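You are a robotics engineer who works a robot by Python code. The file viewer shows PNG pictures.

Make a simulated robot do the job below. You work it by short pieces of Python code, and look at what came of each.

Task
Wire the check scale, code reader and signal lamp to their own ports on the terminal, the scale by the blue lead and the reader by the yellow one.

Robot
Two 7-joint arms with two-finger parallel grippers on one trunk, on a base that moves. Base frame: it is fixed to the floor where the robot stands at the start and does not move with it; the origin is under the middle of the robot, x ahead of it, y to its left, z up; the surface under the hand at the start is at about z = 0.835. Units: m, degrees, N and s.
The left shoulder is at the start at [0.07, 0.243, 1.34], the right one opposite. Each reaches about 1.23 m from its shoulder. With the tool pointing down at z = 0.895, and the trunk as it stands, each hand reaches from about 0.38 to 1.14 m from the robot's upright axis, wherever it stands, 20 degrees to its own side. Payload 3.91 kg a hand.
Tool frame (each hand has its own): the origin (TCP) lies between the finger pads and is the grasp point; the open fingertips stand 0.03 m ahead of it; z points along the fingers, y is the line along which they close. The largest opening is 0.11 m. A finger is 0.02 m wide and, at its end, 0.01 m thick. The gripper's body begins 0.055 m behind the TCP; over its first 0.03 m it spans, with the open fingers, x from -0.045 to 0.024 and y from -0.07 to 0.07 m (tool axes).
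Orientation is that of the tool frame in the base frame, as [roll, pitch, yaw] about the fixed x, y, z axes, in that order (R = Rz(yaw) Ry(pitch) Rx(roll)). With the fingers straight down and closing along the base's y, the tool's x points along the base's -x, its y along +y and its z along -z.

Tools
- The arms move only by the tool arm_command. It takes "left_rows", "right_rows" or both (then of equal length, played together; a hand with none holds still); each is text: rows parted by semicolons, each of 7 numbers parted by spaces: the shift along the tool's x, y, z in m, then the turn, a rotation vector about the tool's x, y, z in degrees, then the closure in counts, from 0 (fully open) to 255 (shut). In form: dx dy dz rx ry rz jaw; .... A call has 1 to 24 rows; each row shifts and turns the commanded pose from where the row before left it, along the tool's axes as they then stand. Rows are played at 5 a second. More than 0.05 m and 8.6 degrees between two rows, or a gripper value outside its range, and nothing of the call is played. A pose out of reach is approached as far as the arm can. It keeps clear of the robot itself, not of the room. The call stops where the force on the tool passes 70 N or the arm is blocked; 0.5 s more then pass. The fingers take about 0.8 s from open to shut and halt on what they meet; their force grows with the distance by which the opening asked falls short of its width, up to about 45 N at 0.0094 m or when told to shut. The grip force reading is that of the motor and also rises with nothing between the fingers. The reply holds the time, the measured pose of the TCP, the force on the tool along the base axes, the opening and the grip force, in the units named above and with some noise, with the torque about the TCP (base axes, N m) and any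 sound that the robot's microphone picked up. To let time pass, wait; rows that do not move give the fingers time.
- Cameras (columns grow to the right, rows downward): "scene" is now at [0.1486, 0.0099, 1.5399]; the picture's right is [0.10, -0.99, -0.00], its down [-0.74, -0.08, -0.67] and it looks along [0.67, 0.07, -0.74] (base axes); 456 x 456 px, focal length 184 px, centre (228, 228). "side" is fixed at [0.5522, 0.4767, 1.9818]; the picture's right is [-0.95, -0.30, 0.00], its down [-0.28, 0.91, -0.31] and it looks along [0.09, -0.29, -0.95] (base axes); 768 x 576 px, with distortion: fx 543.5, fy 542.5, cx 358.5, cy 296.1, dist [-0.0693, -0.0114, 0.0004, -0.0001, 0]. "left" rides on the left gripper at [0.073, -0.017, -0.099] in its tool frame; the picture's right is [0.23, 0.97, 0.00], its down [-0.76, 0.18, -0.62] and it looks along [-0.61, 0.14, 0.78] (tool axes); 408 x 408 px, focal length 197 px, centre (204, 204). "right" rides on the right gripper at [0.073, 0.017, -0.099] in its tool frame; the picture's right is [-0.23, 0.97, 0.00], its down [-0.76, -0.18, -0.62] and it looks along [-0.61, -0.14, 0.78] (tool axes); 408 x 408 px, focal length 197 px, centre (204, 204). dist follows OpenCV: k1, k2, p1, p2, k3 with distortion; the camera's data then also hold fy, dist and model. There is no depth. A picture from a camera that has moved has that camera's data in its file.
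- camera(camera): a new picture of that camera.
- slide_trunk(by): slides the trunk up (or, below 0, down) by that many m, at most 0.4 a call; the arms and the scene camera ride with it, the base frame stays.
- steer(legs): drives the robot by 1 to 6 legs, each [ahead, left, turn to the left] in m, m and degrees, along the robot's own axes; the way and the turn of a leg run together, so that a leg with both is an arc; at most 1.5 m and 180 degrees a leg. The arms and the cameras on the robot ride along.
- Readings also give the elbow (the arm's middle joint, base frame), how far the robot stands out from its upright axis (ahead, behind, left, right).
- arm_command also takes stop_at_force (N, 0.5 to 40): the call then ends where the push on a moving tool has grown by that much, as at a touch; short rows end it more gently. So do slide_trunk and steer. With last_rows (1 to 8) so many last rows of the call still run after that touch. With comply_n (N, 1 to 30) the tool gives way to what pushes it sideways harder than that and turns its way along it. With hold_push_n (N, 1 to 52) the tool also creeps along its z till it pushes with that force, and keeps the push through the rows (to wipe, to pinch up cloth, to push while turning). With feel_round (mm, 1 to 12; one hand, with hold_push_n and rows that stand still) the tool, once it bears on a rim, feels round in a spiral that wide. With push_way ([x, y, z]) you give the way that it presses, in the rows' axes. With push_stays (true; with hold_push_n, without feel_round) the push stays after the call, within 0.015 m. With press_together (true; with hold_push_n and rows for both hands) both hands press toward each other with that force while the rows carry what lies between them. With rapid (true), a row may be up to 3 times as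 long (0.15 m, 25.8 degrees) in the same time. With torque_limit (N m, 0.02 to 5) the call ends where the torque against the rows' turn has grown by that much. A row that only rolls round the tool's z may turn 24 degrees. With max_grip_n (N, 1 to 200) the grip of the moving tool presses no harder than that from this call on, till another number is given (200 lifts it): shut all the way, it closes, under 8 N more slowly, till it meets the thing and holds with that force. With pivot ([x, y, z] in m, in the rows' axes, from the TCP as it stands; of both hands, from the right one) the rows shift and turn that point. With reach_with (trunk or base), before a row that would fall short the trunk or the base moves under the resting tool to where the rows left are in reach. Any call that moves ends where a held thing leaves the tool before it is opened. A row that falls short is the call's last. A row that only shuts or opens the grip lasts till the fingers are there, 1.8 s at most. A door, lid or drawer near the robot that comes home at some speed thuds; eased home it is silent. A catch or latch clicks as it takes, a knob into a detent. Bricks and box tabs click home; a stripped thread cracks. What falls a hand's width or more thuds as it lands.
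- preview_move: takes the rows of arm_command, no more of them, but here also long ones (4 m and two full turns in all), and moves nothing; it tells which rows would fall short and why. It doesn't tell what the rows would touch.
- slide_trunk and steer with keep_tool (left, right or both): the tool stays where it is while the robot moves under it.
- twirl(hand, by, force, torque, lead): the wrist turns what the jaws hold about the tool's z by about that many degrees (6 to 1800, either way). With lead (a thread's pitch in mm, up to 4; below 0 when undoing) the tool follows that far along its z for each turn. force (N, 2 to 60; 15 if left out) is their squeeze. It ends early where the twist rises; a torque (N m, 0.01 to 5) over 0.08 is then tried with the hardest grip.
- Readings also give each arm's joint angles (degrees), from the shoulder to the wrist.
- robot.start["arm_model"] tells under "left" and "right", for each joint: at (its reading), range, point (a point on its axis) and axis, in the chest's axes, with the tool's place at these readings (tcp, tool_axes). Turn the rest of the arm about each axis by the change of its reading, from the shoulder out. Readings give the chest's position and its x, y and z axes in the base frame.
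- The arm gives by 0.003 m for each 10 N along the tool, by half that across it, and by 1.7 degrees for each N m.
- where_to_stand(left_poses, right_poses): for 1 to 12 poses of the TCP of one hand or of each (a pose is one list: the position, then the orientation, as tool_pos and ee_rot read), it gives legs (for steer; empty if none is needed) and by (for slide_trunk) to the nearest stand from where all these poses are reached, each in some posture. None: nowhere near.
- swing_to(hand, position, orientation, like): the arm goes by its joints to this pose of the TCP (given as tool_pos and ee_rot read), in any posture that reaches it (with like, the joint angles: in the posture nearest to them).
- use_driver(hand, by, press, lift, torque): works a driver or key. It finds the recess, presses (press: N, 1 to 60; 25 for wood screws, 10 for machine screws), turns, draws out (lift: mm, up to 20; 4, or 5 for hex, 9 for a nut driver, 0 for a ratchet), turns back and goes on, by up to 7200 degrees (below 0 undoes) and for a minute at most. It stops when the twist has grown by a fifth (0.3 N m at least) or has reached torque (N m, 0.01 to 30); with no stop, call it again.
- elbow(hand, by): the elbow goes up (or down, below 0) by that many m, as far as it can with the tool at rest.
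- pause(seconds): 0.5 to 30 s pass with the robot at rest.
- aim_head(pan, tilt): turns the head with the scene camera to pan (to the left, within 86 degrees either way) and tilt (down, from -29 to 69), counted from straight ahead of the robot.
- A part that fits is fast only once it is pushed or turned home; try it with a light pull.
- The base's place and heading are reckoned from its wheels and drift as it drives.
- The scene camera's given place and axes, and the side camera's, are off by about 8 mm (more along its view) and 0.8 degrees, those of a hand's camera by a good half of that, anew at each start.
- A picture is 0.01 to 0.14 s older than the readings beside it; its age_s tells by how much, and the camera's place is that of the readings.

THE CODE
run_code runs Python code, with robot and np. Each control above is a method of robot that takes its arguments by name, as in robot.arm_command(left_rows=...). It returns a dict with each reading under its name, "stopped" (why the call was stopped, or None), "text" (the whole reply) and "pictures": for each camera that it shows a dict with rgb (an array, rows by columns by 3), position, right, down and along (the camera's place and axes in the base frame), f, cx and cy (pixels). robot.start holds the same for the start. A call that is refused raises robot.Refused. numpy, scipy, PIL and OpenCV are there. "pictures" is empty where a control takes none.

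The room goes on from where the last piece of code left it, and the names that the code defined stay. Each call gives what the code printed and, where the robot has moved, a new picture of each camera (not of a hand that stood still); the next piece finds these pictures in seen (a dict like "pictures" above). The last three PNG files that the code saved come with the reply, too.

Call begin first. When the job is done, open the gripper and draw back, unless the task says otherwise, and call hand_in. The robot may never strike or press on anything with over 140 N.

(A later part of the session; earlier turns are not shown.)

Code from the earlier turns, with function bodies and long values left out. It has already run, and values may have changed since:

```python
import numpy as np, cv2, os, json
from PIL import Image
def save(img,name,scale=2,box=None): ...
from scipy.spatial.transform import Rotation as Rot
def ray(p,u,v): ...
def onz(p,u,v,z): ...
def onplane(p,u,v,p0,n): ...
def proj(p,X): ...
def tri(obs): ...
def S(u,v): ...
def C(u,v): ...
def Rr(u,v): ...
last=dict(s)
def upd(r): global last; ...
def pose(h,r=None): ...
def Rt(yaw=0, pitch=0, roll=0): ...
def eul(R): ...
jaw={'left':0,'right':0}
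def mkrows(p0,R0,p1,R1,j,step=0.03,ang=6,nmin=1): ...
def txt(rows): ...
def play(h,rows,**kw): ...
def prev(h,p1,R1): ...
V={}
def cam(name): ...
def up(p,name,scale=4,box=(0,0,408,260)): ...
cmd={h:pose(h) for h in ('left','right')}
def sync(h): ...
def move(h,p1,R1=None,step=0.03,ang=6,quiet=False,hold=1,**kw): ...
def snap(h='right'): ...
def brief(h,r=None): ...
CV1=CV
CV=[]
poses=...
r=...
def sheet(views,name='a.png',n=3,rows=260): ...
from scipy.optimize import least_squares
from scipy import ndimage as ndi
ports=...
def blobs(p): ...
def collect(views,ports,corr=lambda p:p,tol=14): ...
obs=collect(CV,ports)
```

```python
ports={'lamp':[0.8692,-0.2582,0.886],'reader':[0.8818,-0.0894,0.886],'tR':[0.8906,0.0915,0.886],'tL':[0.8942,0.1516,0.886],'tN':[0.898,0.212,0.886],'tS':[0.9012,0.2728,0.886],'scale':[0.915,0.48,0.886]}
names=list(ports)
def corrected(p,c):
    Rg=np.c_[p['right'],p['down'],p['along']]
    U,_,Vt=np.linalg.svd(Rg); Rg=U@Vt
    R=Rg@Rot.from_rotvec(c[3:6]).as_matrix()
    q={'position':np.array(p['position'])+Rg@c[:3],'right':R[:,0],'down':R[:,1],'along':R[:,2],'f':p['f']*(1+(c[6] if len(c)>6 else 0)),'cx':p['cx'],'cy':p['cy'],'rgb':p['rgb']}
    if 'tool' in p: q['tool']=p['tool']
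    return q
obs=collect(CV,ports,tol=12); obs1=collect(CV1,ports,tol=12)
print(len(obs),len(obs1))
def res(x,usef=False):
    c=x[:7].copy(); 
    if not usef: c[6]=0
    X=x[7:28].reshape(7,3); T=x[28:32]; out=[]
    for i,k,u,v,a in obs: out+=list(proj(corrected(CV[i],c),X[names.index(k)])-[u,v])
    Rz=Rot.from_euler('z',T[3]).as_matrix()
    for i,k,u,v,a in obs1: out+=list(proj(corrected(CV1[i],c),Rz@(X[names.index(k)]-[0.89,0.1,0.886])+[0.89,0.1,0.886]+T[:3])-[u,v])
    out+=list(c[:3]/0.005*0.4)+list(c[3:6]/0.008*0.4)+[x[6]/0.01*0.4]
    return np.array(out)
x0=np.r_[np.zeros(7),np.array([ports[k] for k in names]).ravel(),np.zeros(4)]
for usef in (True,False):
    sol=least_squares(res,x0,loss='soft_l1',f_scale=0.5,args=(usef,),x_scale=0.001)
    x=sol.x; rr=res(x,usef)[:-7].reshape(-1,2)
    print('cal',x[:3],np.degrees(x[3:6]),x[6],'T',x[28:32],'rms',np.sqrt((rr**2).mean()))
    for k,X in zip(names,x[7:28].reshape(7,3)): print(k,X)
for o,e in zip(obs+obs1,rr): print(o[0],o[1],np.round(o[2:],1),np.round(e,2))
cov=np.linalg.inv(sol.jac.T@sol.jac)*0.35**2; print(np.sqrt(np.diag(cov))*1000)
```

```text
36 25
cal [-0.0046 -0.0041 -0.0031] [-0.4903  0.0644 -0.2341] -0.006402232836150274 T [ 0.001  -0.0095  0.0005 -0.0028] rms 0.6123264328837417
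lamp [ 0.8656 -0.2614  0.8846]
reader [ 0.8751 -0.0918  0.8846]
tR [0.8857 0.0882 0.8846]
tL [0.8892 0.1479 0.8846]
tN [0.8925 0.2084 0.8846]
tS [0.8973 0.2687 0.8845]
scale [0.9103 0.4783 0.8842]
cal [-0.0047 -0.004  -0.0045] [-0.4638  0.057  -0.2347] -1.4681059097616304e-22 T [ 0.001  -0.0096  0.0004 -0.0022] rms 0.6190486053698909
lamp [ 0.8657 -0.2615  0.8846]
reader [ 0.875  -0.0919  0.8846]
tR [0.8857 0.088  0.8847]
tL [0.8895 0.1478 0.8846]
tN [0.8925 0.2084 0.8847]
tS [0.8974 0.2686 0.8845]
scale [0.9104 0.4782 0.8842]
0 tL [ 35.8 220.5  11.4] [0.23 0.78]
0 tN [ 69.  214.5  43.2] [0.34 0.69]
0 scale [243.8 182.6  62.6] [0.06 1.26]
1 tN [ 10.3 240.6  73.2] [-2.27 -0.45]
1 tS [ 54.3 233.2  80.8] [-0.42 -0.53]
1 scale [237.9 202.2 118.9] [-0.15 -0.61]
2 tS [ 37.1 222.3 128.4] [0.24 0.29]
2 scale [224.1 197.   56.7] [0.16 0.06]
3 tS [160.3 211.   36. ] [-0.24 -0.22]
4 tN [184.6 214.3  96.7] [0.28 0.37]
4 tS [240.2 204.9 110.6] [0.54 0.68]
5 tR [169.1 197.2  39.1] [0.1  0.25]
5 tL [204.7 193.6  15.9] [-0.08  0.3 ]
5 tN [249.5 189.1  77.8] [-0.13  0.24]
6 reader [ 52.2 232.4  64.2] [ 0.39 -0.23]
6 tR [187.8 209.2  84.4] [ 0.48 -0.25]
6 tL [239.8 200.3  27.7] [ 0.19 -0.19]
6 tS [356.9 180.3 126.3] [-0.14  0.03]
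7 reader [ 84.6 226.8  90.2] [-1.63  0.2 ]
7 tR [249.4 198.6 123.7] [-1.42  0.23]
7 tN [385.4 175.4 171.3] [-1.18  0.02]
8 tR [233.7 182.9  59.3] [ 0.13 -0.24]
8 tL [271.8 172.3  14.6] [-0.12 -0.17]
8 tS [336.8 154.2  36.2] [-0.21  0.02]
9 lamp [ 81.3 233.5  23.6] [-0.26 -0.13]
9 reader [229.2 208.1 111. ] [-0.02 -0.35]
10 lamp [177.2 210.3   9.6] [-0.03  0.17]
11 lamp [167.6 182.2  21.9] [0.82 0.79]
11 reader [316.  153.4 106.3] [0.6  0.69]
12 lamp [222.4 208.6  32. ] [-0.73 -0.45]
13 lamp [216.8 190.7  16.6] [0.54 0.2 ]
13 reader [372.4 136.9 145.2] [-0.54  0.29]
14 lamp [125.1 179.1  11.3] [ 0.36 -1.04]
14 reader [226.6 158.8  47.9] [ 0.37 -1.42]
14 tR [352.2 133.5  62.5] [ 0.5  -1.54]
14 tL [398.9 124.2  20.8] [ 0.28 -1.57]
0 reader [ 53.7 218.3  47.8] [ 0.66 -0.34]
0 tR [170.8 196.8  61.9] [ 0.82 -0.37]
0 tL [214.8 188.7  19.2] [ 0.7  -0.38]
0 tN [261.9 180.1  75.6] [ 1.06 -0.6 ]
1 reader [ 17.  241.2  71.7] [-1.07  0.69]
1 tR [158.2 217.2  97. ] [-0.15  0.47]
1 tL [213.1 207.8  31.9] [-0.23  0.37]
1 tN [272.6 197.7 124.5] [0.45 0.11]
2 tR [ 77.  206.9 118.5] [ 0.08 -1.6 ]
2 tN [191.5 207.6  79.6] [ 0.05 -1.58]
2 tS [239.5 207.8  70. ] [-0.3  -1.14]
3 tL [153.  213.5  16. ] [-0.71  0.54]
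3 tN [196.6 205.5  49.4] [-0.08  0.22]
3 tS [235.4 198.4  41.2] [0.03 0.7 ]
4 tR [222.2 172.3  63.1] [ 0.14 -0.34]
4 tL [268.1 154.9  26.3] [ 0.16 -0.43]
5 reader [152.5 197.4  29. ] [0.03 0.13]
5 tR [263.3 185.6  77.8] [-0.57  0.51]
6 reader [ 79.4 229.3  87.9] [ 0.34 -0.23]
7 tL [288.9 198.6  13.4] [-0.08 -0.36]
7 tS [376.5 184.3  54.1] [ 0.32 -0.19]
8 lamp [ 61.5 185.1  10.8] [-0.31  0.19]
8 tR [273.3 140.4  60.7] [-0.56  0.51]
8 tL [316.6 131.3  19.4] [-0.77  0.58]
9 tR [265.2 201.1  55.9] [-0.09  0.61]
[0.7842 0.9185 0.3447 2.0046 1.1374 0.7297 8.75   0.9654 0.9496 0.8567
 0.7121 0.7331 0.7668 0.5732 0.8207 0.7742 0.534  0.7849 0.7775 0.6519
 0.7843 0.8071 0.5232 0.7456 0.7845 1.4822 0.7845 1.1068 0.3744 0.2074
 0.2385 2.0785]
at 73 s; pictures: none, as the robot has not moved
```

```python
CAL=x[:7].copy(); CAL[6]=0
PORT={k:X.copy() for k,X in zip(names,x[7:28].reshape(7,3))}
def snapc(h='right'):
    return corrected(snap(h),CAL)
def settle(t=0.7):
    return upd(robot.pause(seconds=t))
YV=[]
for p,o in [([0.76,0.08,0.97],(-3,10,0)),([0.82,0.13,0.92],(-3,0,0)),([0.78,0.10,0.94],(-60,10,0))]:
    r=move('right',p,Rt(*o),hold=2); settle()
    if r['stopped']: break
    YV.append(snapc())
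def crop(p,X,half=60,scale=8,pts=None,lines=None,gain=1.0):
    c=np.round(proj(p,X)).astype(int); x0=c[0]-half; y0=c[1]-half
    img=np.pad(p['rgb'],((400,400),(400,400),(0,0)))[y0+400:y0+400+2*half,x0+400:x0+400+2*half]
    im=cv2.resize(np.clip(img*gain,0,255).astype(np.uint8),None,fx=scale,fy=scale,interpolation=cv2.INTER_CUBIC)
    f=lambda P:tuple(np.round(((proj(p,P)-[x0,y0])*scale-0.5)*16).astype(int).tolist())
    if lines is not None:
        for a,b,*col in lines: cv2.line(im,f(a),f(b),col[0] if col else (255,0,0),1,cv2.LINE_AA,4)
    if pts is not None:
        for a in pts: cv2.circle(im,f(a),3*16,(0,255,0),1,cv2.LINE_AA,4)
    return im,(x0,y0,scale)
sheet(YV,'a.png')
print(last['right_joint angles'])
```

```text
r t 75.5 pos [0.7605, 0.0802, 0.967] rot [179.9, 10.0, 177.0] F [1.2, 0.3, 0.1] T [0.02, 0.0, 0.01] gap 0.11 grip 0.0 elb [ 0.42 -0.31  1.28] 
r t 77.6 pos [0.8208, 0.1299, 0.917] rot [179.9, -0.2, 177.0] F [0.5, 0.7, 0.5] T [-0.02, 0.0, 0.0] gap 0.11 grip 0.0 elb [ 0.49 -0.23  1.25] 
r t 80.8 pos [0.78, 0.1003, 0.9375] rot [-180.0, 10.1, 120.3] F [-0.5, -0.4, 0.4] T [0.01, -0.01, -0.02] gap 0.11 grip 0.0 elb [ 0.47 -0.26  1.26] 
[79.7, 45.3, -98.5, 101.3, -109.9, 80.8, -60.3]
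at 82 s; pictures: scene, right, side, a.png
```

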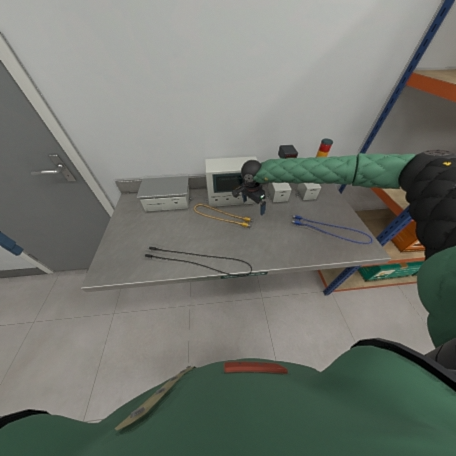

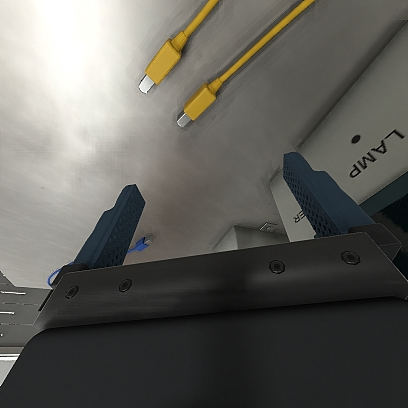

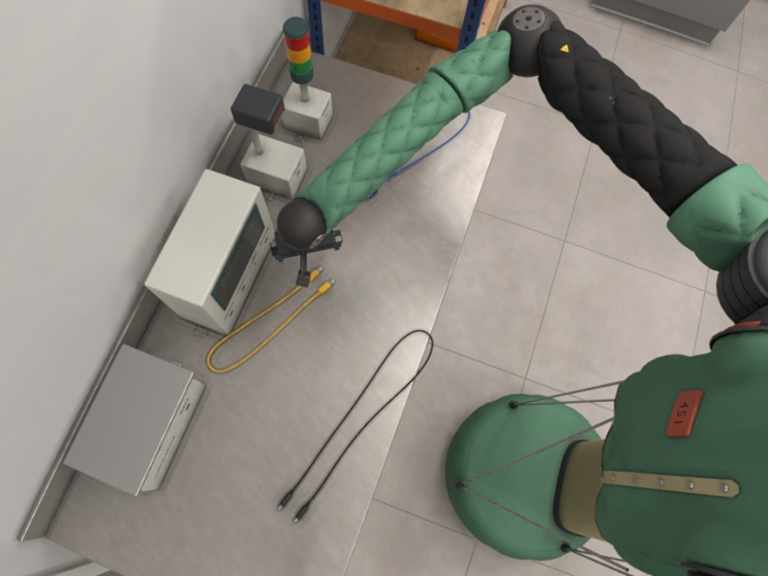

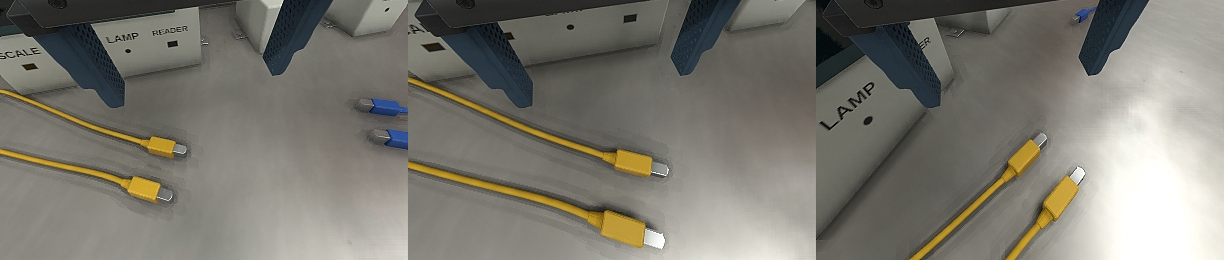

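```python
def cmask(p,col):
    im=p['rgb'].astype(float); R,G,B=im[...,0],im[...,1],im[...,2]
    if col=='y': return np.clip(((R+G)/2-B)/((R+G)/2+15)/0.75,0,1)
    if col=='b': return np.clip((B-R)/(B+15)/0.6,0,1)
def contour(p,col,X,rad):
    m=cmask(p,col); k=4
    mm=cv2.resize(m,None,fx=k,fy=k,interpolation=cv2.INTER_LINEAR)
    cs,_=cv2.findContours((mm>0.55).astype(np.uint8),cv2.RETR_LIST,cv2.CHAIN_APPROX_NONE)
    cs=[c[:,0,:] for c in cs if len(c)>60]
    if not cs: return np.zeros((0,2))
    pts=(np.vstack(cs)[::3]+0.5)/k
    c=proj(p,X); d=(np.array(X)-p['position'])@p['along']
    ok=(np.linalg.norm(pts-c,axis=1)<rad/d*p['f'])&(pts.min(1)>1.5)&(pts.max(1)<406.5)
    return pts[ok]
def projN(p,X):
    X=np.asarray(X)-p['position']; z=X@p['along']
    return np.c_[p['cx']+p['f']*(X@p['right'])/z,p['cy']+p['f']*(X@p['down'])/z]
def sdist(poly,pts):
    from scipy.spatial import ConvexHull
    h=ConvexHull(poly); E=h.equations
    return (pts@E[:,:2].T+E[:,2]).max(1)
def Rp(yaw,pitch=0,roll=0): return Rot.from_euler('xyz',[roll,pitch,yaw],degrees=True).as_matrix()
def boxpts(x0,x1,W,H): return np.array([[x,y,z] for x in (x0,x1) for y in (-W/2,W/2) for z in (-H/2,H/2)])
def conepts(x0,r0,x1,r1,n=16):
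    a=np.arange(n)*2*np.pi/n
    return np.vstack([np.c_[np.full(n,x0),r0*np.cos(a),r0*np.sin(a)],np.c_[np.full(n,x1),r1*np.cos(a),r1*np.sin(a)]])
def boxlines(o,R,x0,x1,W,H,col=(255,0,0)):
    P=boxpts(x0,x1,W,H)@R.T+o
    return [(P[i],P[j],col) for i in range(8) for j in range(i+1,8) if bin(i^j).count('1')==1]
def sil(p,o,R,G,pts):
    L,W,H,Lc,r0,r1,rc=G
    return np.minimum.reduce([sdist(projN(p,P@R.T+o),pts) for P in (boxpts(-L,0,W,H),conepts(-L,r0,-L-Lc,r1),conepts(-L-Lc,rc,-L-Lc-0.03,rc))])
views=YV+[corrected(CV[i],CAL) for i in (6,)]
Xs=[tri([(YV[0],408-162,260-147),(YV[1],408-226,260-162),(YV[2],408-208,260-157)])[0],tri([(YV[0],408-143,260-189),(YV[1],408-215,260-229),(YV[2],408-243,260-198)])[0]]
print(Xs)
cont=[[contour(p,'y',X,0.022) for p in views] for X in Xs]
def res2(x):
    G=x[:7]; out=[]
    for j in range(2):
        q=x[7+6*j:13+6*j]
        for p,pts in zip(views,cont[j]):
            if len(pts): out.append(sil(p,q[:3],Rp(*np.degrees(q[3:])),G,pts))
    return np.concatenate(out)
hd=np.radians(-120); u=np.array([np.cos(hd),np.sin(hd),0])
x0=np.r_[0.024,0.016,0.013,0.008,0.004,0.003,0.002,Xs[0]+0.012*u,hd,0,0,Xs[1]+0.012*u,hd,0,0]
sol=least_squares(res2,x0,loss='cauchy',f_scale=1.0,x_scale=np.r_[[0.001]*7,([0.001]*3+[0.03]*3)*2])
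xx=sol.x; print(xx[:7]); print(xx[7:10],np.degrees(xx[10:13])); print(xx[13:16],np.degrees(xx[16:19]),np.median(abs(sol.fun)))
ims=[]
for j in range(2):
    q=xx[7+6*j:13+6*j]; R=Rp(*np.degrees(q[3:]))
    ims.append(np.hstack([crop(p,q[:3]-0.006*R[:,0],45,4,lines=boxlines(q[:3],R,-xx[0],0,xx[1],xx[2])+boxlines(q[:3],R,0,0.012,0.0117,0.008,(0,0,255)))[0] for p in views]))
Image.fromarray(np.vstack(ims)).save('a.png')
```

```text
[array([0.7687, 0.1228, 0.8412]), array([0.7339, 0.1439, 0.8431])]
[0.0269 0.0118 0.0131 0.0076 0.0049 0.0036 0.0032]
[0.7612 0.1115 0.8423] [-119.7363   -2.4421   -2.3554]
[0.7261 0.1315 0.8432] [-121.377    -2.8492   -7.1705] 0.4726501121379485
at 82 s; pictures: a.png
```

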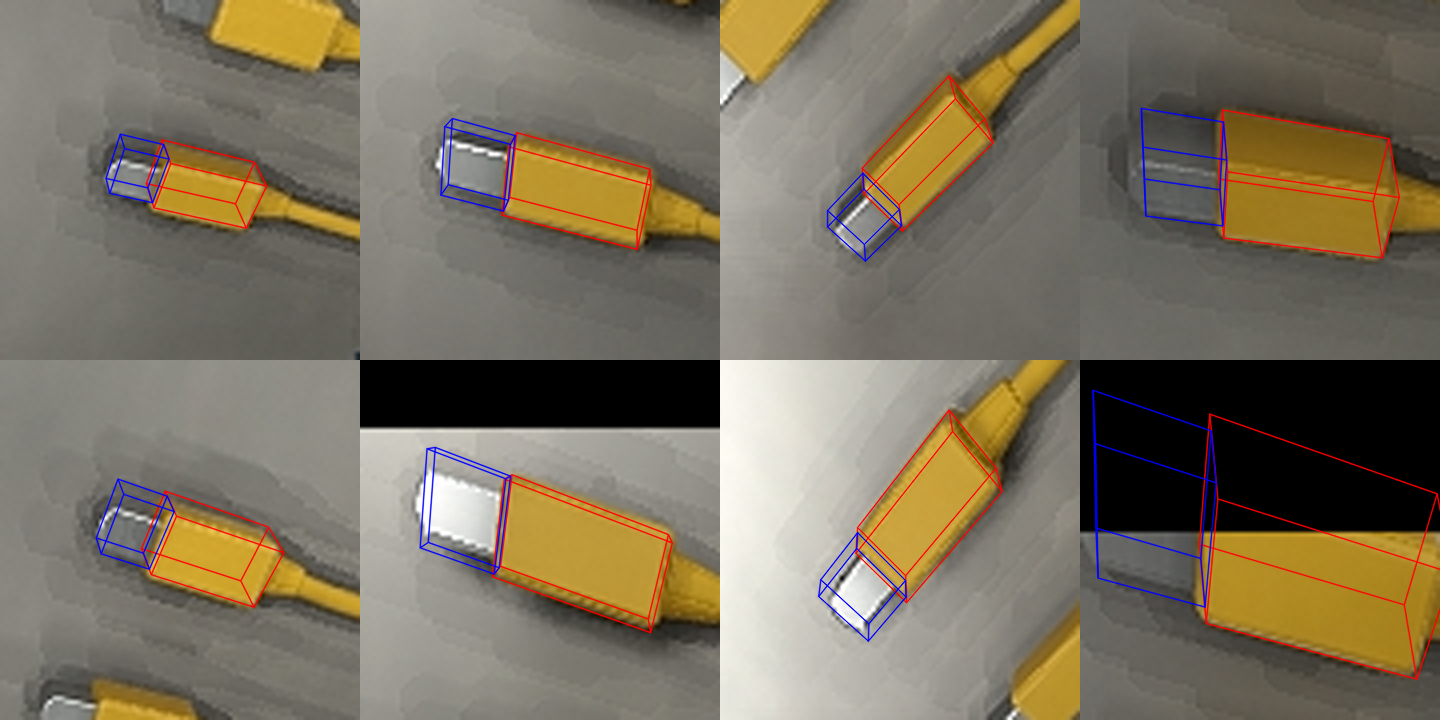

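```python
YAW=-3.45
A=np.array([PORT[k] for k in ('tR','tL','tN','tS')]); print('term yaw',-np.degrees(np.polyfit(A[:,1],A[:,0],1)[0]))
A=np.array([PORT[k] for k in PORT]); print('all yaw',-np.degrees(np.polyfit(A[:,1],A[:,0],1)[0]))
def rectify(p,o,ex,ey,w,h,ppm=20000,gain=1):
    # orthographic resampling on plane through o
    xs=(np.arange(int(w*ppm))+0.5)/ppm-w/2; ys=(np.arange(int(h*ppm))+0.5)/ppm-h/2
    Xg,Yg=np.meshgrid(xs,ys); Pw=np.array(o)+Xg.reshape(-1,1)*np.array(ex)-Yg.reshape(-1,1)*np.array(ey)
    uv=projN(p,Pw)-0.5
    im=cv2.remap(p['rgb'],uv[:,0].reshape(Xg.shape).astype(np.float32),uv[:,1].reshape(Xg.shape).astype(np.float32),cv2.INTER_CUBIC)
    im=np.clip(im*gain,0,255).astype(np.uint8)
    for t in np.arange(-w/2,w/2,0.001):
        X=int((t+w/2)*ppm); big=abs(round(t*1000))%5==0; cv2.line(im,(X,0),(X,14 if big else 6),(255,0,0),1)
    for t in np.arange(-h/2,h/2,0.001):
        X=int((t+h/2)*ppm); big=abs(round(t*1000))%5==0; cv2.line(im,(0,X),(14 if big else 6,X),(255,0,0),1)
    cv2.drawMarker(im,(im.shape[1]//2,im.shape[0]//2),(0,255,0),cv2.MARKER_CROSS,10,1)
    return im
Rw=Rp(YAW)
ims=[rectify(corrected(CV[i],CAL),PORT[k],-Rw[:,1],[0,0,1],0.02,0.02,gain=1.5) for i,k in [(1,'scale'),(4,'tS'),(7,'tR'),(9,'reader'),(6,'tL'),(12,'lamp')]]
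Image.fromarray(np.vstack([np.hstack(ims[:3]),np.hstack(ims[3:])])).save('a.png')
q=xx[7:13]; R=Rp(*np.degrees(q[3:])); q2=xx[13:19]
ims=[crop(corrected(CV[6],CAL),q[:3],40,8,gain=1.4)[0],crop(YV[1],q2[:3],40,8)[0],crop(YV[2],q2[:3],40,8)[0],crop(corrected(CV[9],CAL),[0.735,-0.122,0.842],40,8,gain=1.4)[0]]
ims=[np.ascontiguousarray(i[::-1,::-1]) for i in ims]
Image.fromarray(np.vstack([np.hstack(ims[:2]),np.hstack(ims[2:])])).save('b.png')
```

```text
term yaw -3.6109195005842163
all yaw -3.470469434459911
at 82 s; pictures: a.png, b.png
```

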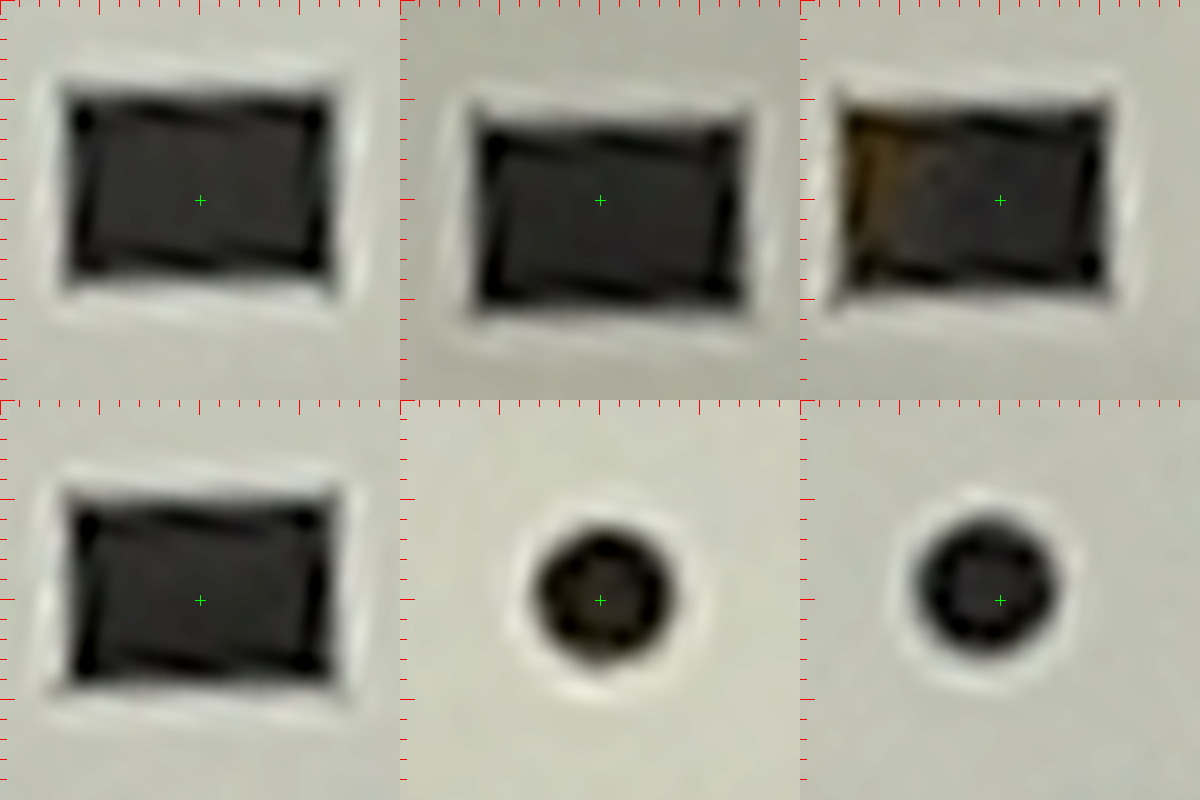

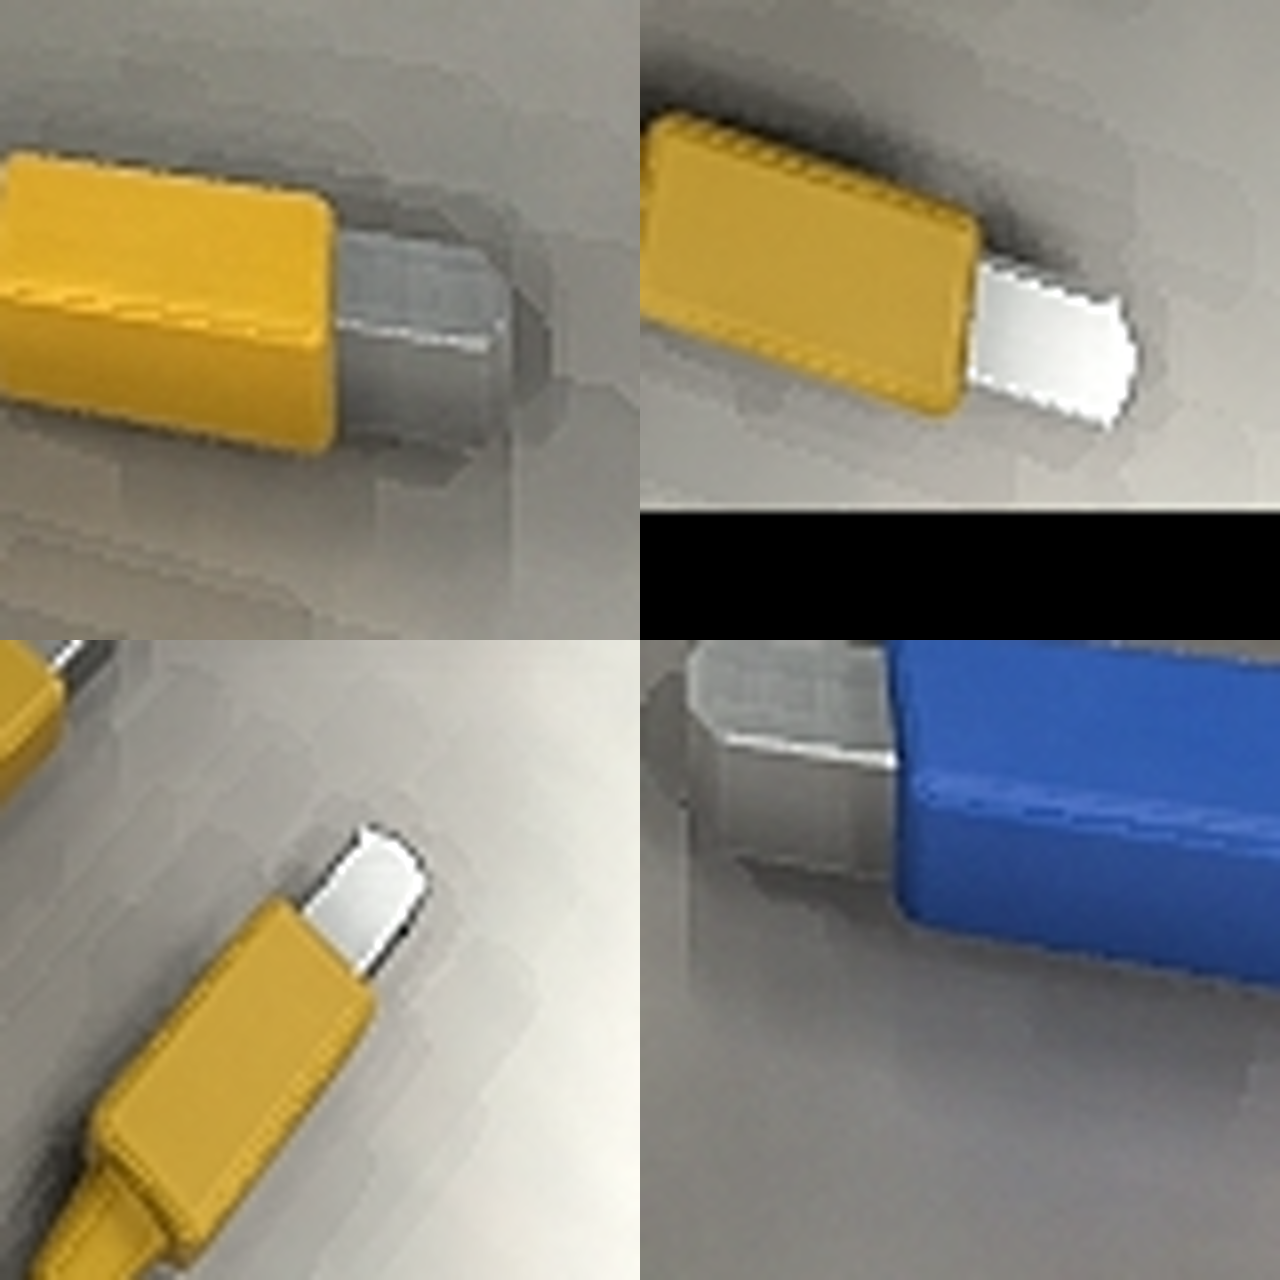

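```python
r=move('right',[0.80,0.10,0.93],Rt(-30,45),hold=2); settle(); YV.append(snapc())
r=move('right',[0.81,0.09,0.925],Rt(-30,58),hold=2); settle(); YV.append(snapc())
print(YV[-1]['position'])
sheet(YV[-2:],'b.png',2)
q=xx[7:13]; q2=xx[13:19]; R1=Rp(np.degrees(q[3])); R2=Rp(np.degrees(q2[3]))
ims=[rectify(YV[1],q2[:3]+[0,0,0.005]-0.007*R2[:,0],R2[:,0],R2[:,1],0.05,0.024,14000),
     rectify(YV[2],q[:3]+[0,0,0.005]-0.007*R1[:,0],R1[:,0],R1[:,1],0.05,0.024,14000),
     rectify(YV[3],q[:3]-0.004*R1[:,1]-0.007*R1[:,0],R1[:,0],[0,0,1],0.05,0.024,14000,1.5),
     rectify(YV[4],q[:3]-0.004*R1[:,1]-0.007*R1[:,0],R1[:,0],[0,0,1],0.05,0.024,14000,1.5)]
Image.fromarray(np.vstack([np.hstack(ims[:2]),np.hstack(ims[2:])])).save('a.png')
```

```text
r t 83.6 pos [0.801, 0.1012, 0.9299] rot [-179.7, 44.7, 150.3] F [0.5, -0.2, 0.2] T [-0.01, 0.02, -0.03] gap 0.11 grip 0.1 elb [ 0.49 -0.25  1.28] 
r t 85.5 pos [0.8106, 0.0904, 0.9232] rot [-179.9, 57.9, 150.1] F [-0.4, -0.2, -0.3] T [0.02, -0.03, 0.01] gap 0.11 grip 0.1 elb [ 0.49 -0.24  1.26] 
[0.7071 0.1671 0.9077]
at 86 s; pictures: scene, right, side, b.png, a.png
```

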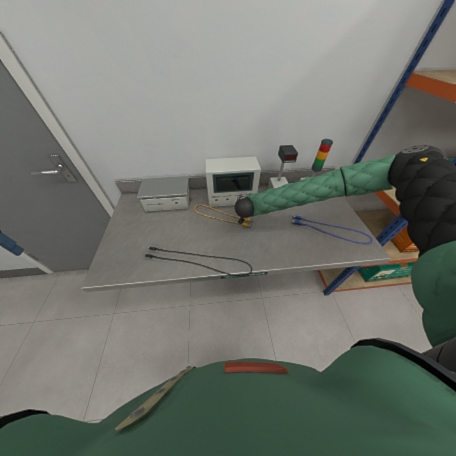

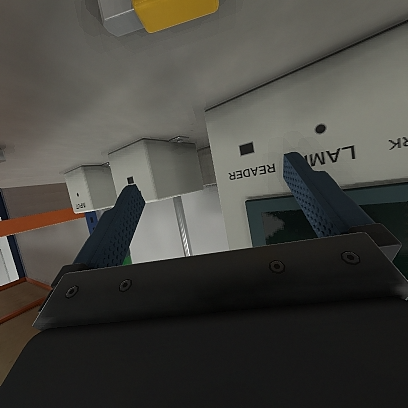

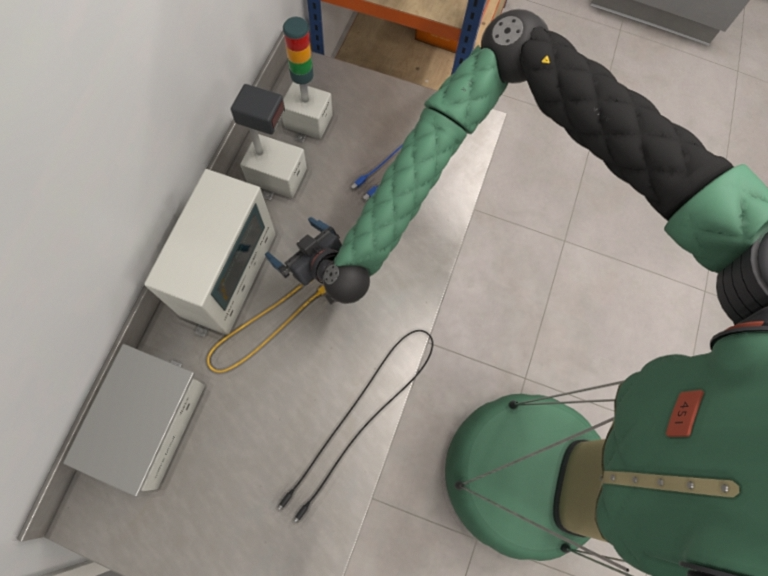

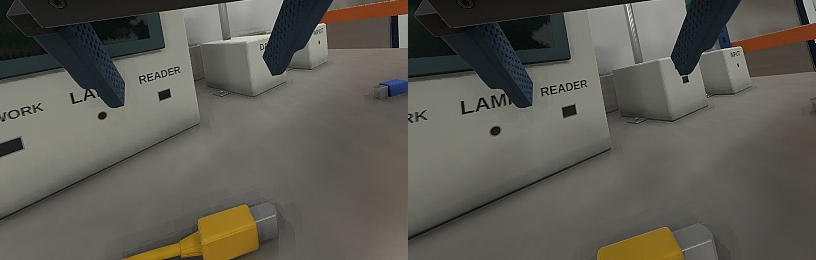

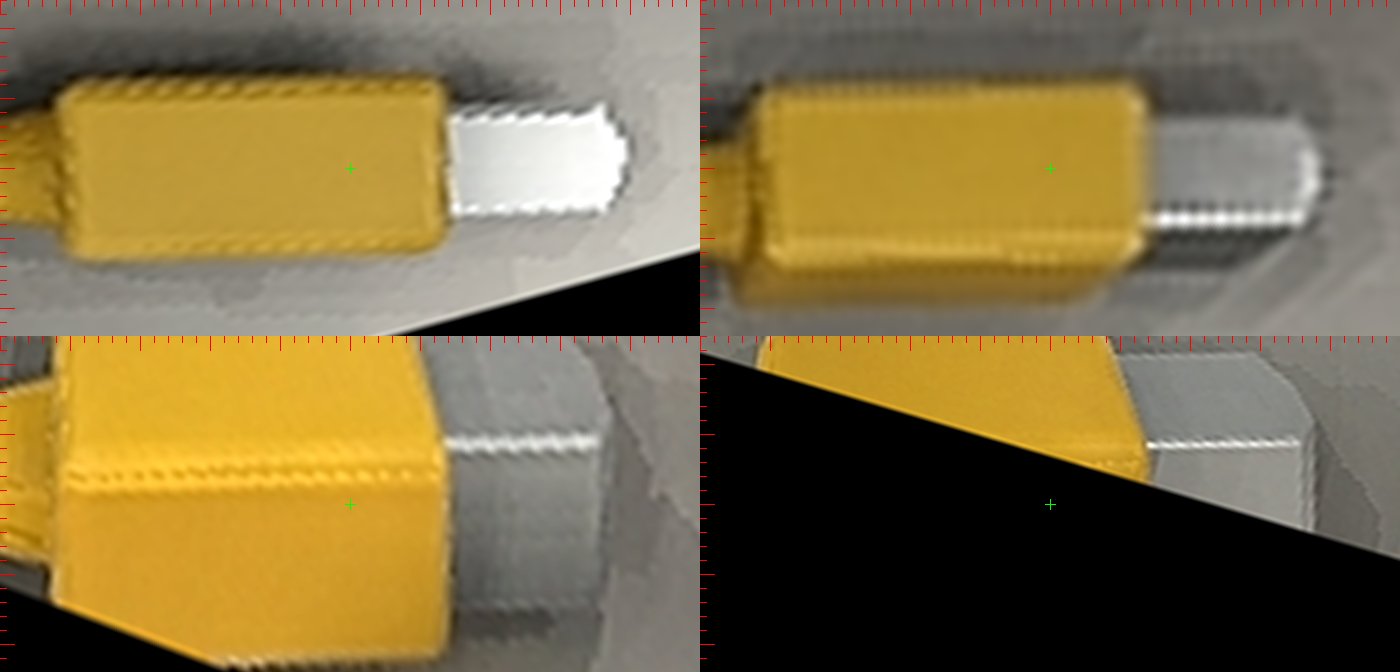

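```python
def setjaw(h,gap,n=4,**kw):
    jaw[h]=int(round(np.clip(255*(1-gap/0.11),0,255)))
    r=play(h,[[0,0,0,0,0,0,jaw[h]]]*n,**kw); return r
def fix(h,p1=None,R1=None,n=2,tol=0.0004,quiet=False):
    # closed-loop correction of the measured pose toward a target
    if p1 is None: p1=cmd[h][0]
    if R1 is None: R1=cmd[h][1]
    p1=np.array(p1,float)
    for i in range(n):
        p,R=pose(h); e=p1-p; rv=Rot.from_matrix(R.T@R1).as_rotvec()
        if np.linalg.norm(e)<tol and np.degrees(np.linalg.norm(rv))<0.25: break
        play(h,[list(R.T@e)+list(np.degrees(rv))+[jaw[h]]]+[[0]*6+[jaw[h]]]*3)
    cmd[h]=(p1,R1)
    if not quiet: brief(h)
move('right',[0.77,0.02,0.94],Rt(-3,20))
setjaw('right',0.03)
move('right',[0.77,0.0,0.878],Rt(-3.5,0),hold=3); fix('right')
r=move('right',[0.77,0.0,0.858],step=0.001,stop_at_force=3,hold=0); print(r['text'])
settle(); brief('right'); V['touch']=snapc()
```

```text
r t 88.2 pos [0.7722, 0.0208, 0.9397] rot [179.9, 19.9, 177.2] F [-0.1, 0.1, 0.4] T [0.03, -0.04, -0.01] gap 0.11 grip 0.1 elb [ 0.42 -0.33  1.34] 
r t 91.2 pos [0.7724, 0.0004, 0.8771] rot [179.8, -0.1, 176.7] F [0.7, -0.3, -0.3] T [0.01, 0.04, -0.03] gap 0.0297 grip 0.0 elb [ 0.44 -0.3   1.32] 
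r t 93.0 pos [0.77, -0.0008, 0.8772] rot [-179.9, 0.0, 176.3] F [0.6, -0.1, -1.2] T [-0.02, 0.02, 0.01] gap 0.0297 grip 0.1 elb [ 0.44 -0.3   1.31] 
STOPPED stopped in row 17 (right hand): the force on the tool changed by as much as was asked; the commanded pose now lies on the row's line, as far along as the tool got
r t 96.9 pos [0.7684, -0.0002, 0.866] rot [-179.9, 0.1, 176.3] F [0.0, -0.6, 0.7] T [0.08, -0.01, 0.02] gap 0.0302 grip 0.6 elb [ 0.44 -0.3   1.31] stop stopped in row 17 (right hand): the force on the tool changed by as much as was asked; the commanded pose now lies on the row's line, as far along as the tool got
t: 96.9
left_tool_pos: [0.4977, 0.8858, 1.1519]
left_ee_rot: [-180.0, 0.0, -179.7]
left_contact_force: [-0.2, 0.3, 0.0]
left_wrist_torque: [0.0, -0.01, -0.01]
left_finger_gap: 0.1099
left_grip_force: 0.0
left_joint angles: [10.8, 111.0, -22.4, 128.5, 100.0, -68.9, 30.6]
left_elbow: [0.0667, 1.0906, 1.5197]
right_tool_pos: [0.7684, -0.0002, 0.866]
right_ee_rot: [-179.9, 0.1, 176.3]
right_contact_force: [0.0, -0.6, 0.7]
right_wrist_torque: [0.08, -0.01, 0.02]
right_finger_gap: 0.0302
right_grip_force: 0.6
right_joint angles: [88.8, 50.0, -118.8, 96.3, -94.9, 60.4, -128.2]
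right_elbow: [0.4435, -0.2977, 1.3084]
right joints allow a turn about the tool's z of: [300.0, -40.0]
trunk travel left (down, up): [-0.78, 0.16]
robot x, y, heading: [0.0026, 0.333, 0.5]
stands out: [0.836, 0.27, 0.849, 0.731]
chest position: [0.008, 0.3375, 1.3347]
chest axes: [[1.0, 0.0047, -0.0072], [-0.0047, 1.0, -0.0012], [0.0072, 0.0013, 1.0]]
head pan, tilt: [-10.0, 48.0]
stops so far: 1
stopped in row 17 (right hand): the force on the tool changed by as much as was asked; the commanded pose now lies on the row's line, as far along as the tool got
r t 97.6 pos [0.7684, -0.0001, 0.866] rot [-179.9, 0.1, 176.3] F [0.5, 0.4, 1.2] T [0.0, 0.01, 0.01] gap 0.0299 grip 0.1 elb [ 0.44 -0.3   1.31]
at 98 s; pictures: scene, right, side
```

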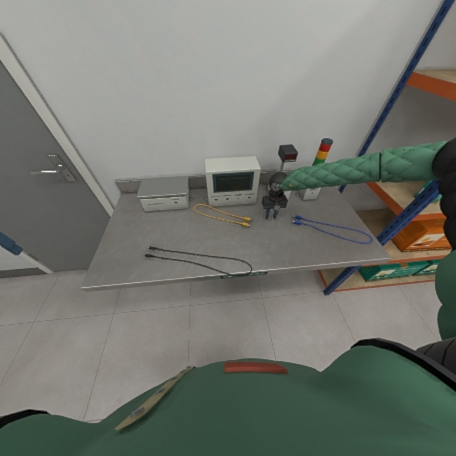

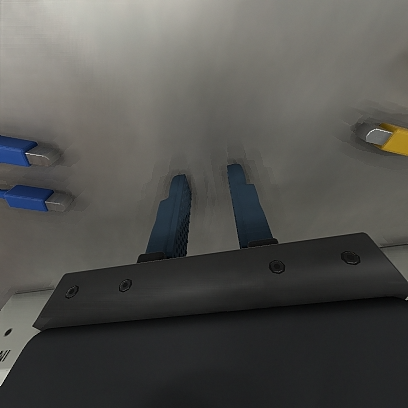

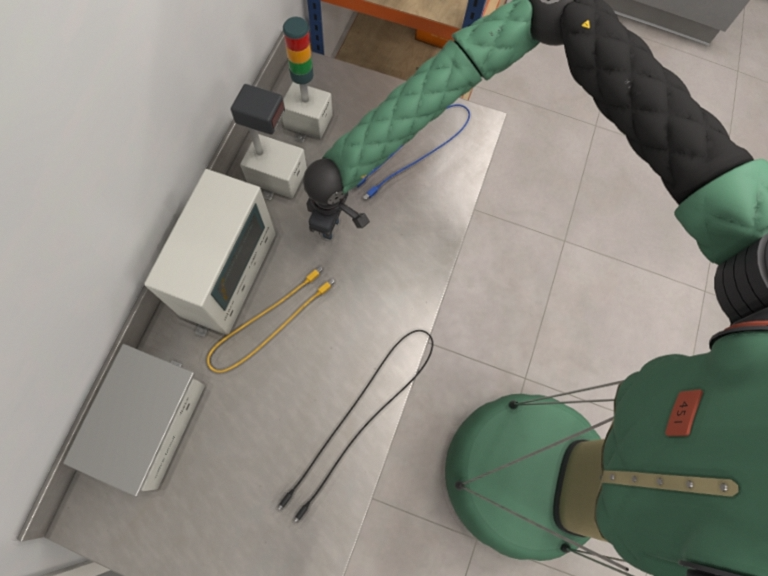

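```python
ZT=0.8355
GP=np.array([0.0272,0.013,0.0142,0.0076,0.0049,0.0036,0.0030])
def fitplug(views,col,o,yaw,roll=90,free=('x','y','yaw'),pitch=0,G=GP,rad=0.022):
    # roll=90: lying on narrow side. model W (wide)=G[2], H=G[1]
    Gm=np.array([G[0],G[2],G[1],*G[3:]])
    q0=dict(x=o[0],y=o[1],z=o[2],yaw=yaw,pitch=pitch,roll=roll)
    for it in range(2):
        R=Rp(q0['yaw'],q0['pitch'],q0['roll']); c=np.array([q0['x'],q0['y'],q0['z']])-0.014*R[:,0]
        cs=[contour(p,col,c,rad) for p in views]
        def f(v):
            q=dict(q0); q.update(zip(free,v))
            return np.concatenate([sil(p,np.array([q['x'],q['y'],q['z']]),Rp(q['yaw'],q['pitch'],q['roll']),Gm,pts) for p,pts in zip(views,cs) if len(pts)])
        so=least_squares(f,[q0[k] for k in free],loss='cauchy',f_scale=2.0 if it==0 else 0.8,x_scale=[0.001 if k in 'xyz' else 2 for k in free])
        q0.update(zip(free,so.x))
    o=np.array([q0['x'],q0['y'],q0['z']]); print('plug',o,'ypr',np.round([q0['yaw'],q0['pitch'],q0['roll']],1),'res',np.round(np.median(abs(so.fun)),2),len(so.fun))
    return o,Rp(q0['yaw'],q0['pitch'],q0['roll']),q0
def pluglines(o,R): return boxlines(o,R,-GP[0],0,GP[2],GP[1])+boxlines(o,R,0,0.011,0.0117,0.008,(0,255,255))
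def showplug(views,o,R,name='a.png',half=40,scale=7,extra=[],gain=1.2):
    ims=[np.ascontiguousarray(crop(p,o-0.006*R[:,0],half,scale,lines=pluglines(o,R)+extra,gain=gain)[0][::-1,::-1]) for p in views]
    Image.fromarray(np.hstack(ims)).save(name)
def fingerlines(h='right',r=None,tool=None,gap=None):
    p,R=tool if tool is not None else pose(h,r); g=gap if gap is not None else (r or last)[h+'_finger_gap']; L=[]
    for sgn in (-1,1):
        P=[p+R@np.array([x,sgn*g/2,z]) for x,z in ((0.01,-0.01),(0.01,0.03),(-0.01,0.03),(-0.01,-0.01))]
        L+=[(P[i],P[i+1],(0,255,0)) for i in range(3)]
    return L
move('right',[0.765,0.05,0.93],Rt(-40,0),hold=0)
move('right',[0.7681,0.1237,0.90],Rt(-119.7,0),hold=3); fix('right'); settle()
v=snapc(); o,R,q=fitplug([v],'y',[0.7612,0.1115,ZT+0.007],-119.7)
showplug([v],o,R,half=60,extra=fingerlines()); print(last['right_joint angles'])
```

```text
r t 99.4 pos [0.7648, 0.0521, 0.9298] rot [-179.7, 0.0, 140.0] F [-0.3, 0.4, -0.5] T [-0.01, 0.03, 0.01] gap 0.0299 grip 0.0 elb [ 0.45 -0.29  1.33] 
r t 102.9 pos [0.7677, 0.1252, 0.8999] rot [-179.8, -0.1, 60.6] F [0.5, -0.5, 0.0] T [0.01, -0.02, 0.01] gap 0.0299 grip 0.0 elb [ 0.49 -0.24  1.31] 
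r t 105.5 pos [0.7673, 0.1257, 0.8992] rot [179.8, -0.2, 60.6] F [0.0, -0.1, 0.0] T [0.0, 0.0, -0.01] gap 0.0299 grip 0.1 elb [ 0.49 -0.24  1.31] 
plug [0.7612 0.1149 0.8425] ypr [-120.7    0.    90. ] res 0.61 129
[87.3, 42.3, -113.7, 98.8, -97.0, 64.7, -1.8]
at 106 s; pictures: scene, right, side, a.png
```

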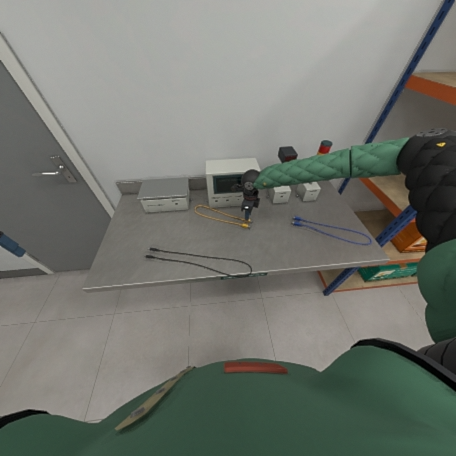

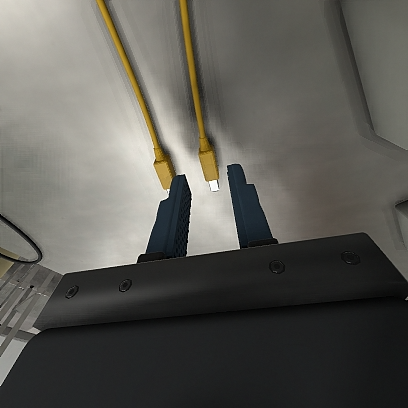

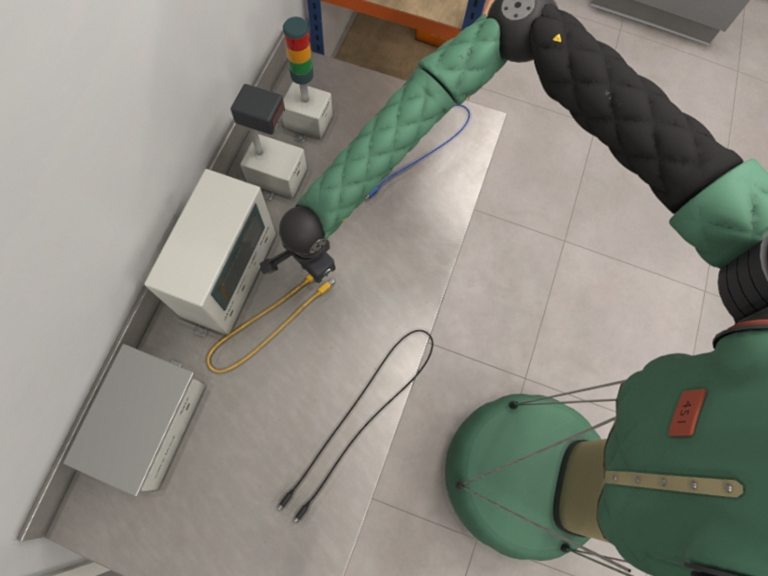

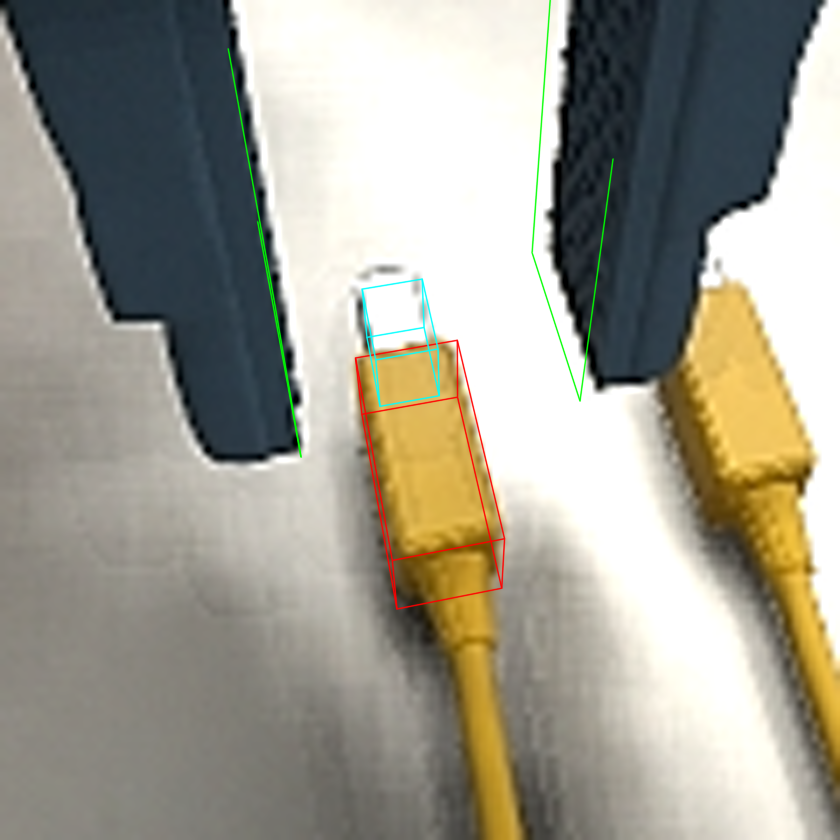

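```python
g=o-0.014*R[:,0]
def rel(h,dp,dR=None,step=0.01,hold=2,**kw):
    p,R=pose(h); R1=R if dR is None else dR@R
    r=play(h,mkrows(p,R,p+np.array(dp,float),R1,jaw[h],step)+[[0]*6+[jaw[h]]]*hold,**kw)
    cmd[h]=(cmd[h][0]+np.array(dp,float),cmd[h][1] if dR is None else dR@cmd[h][1])
    if r['stopped']: sync(h)
    return r
sync('right')
move('right',[g[0],g[1],0.8735],Rt(-120.5,0),step=0.01,hold=3)
for i in range(3): settle(0.5); brief('right')
v1=snapc()
setjaw('right',0.0,n=5); brief('right'); v2=snapc()
move('right',[g[0],g[1],0.90],step=0.01,hold=3); v3=snapc()
ims=[np.ascontiguousarray(crop(v,v['tool'][0]+0.03*v['tool'][1][:,2],45,5)[0][::-1,::-1]) for v in (v1,v2,v3)]
Image.fromarray(np.hstack(ims)).save('a.png')
```

```text
r t 107.5 pos [0.7692, 0.1253, 0.873] rot [179.9, 0.0, 59.6] F [-0.2, 0.8, -0.5] T [-0.02, -0.02, 0.02] gap 0.0299 grip 0.1 elb [ 0.5  -0.23  1.29] 
r t 108.0 pos [0.7693, 0.1253, 0.8729] rot [179.9, 0.0, 59.6] F [0.2, 0.4, -0.1] T [-0.01, -0.01, 0.02] gap 0.0299 grip 0.0 elb [ 0.5  -0.23  1.29] 
r t 108.5 pos [0.7692, 0.1253, 0.8729] rot [179.9, 0.0, 59.6] F [-0.2, -0.3, -0.4] T [-0.02, 0.06, 0.0] gap 0.0299 grip 0.0 elb [ 0.5  -0.23  1.29] 
r t 109.0 pos [0.7692, 0.1253, 0.873] rot [179.9, 0.0, 59.6] F [-0.5, 1.0, -0.3] T [0.0, 0.03, -0.03] gap 0.0299 grip 0.1 elb [ 0.5  -0.23  1.29] 
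r t 110.8 pos [0.7691, 0.1254, 0.8727] rot [179.9, 0.1, 59.6] F [-0.8, -0.1, 0.5] T [0.07, 0.0, -0.03] gap 0.0116 grip 45.0 elb [ 0.5  -0.24  1.29] 
r t 112.1 pos [0.7669, 0.1252, 0.8996] rot [179.9, 0.1, 59.6] F [0.1, 0.3, -0.5] T [0.0, 0.01, 0.0] gap 0.0116 grip 45.1 elb [ 0.49 -0.24  1.31]
at 112 s; pictures: scene, right, side, a.png
```

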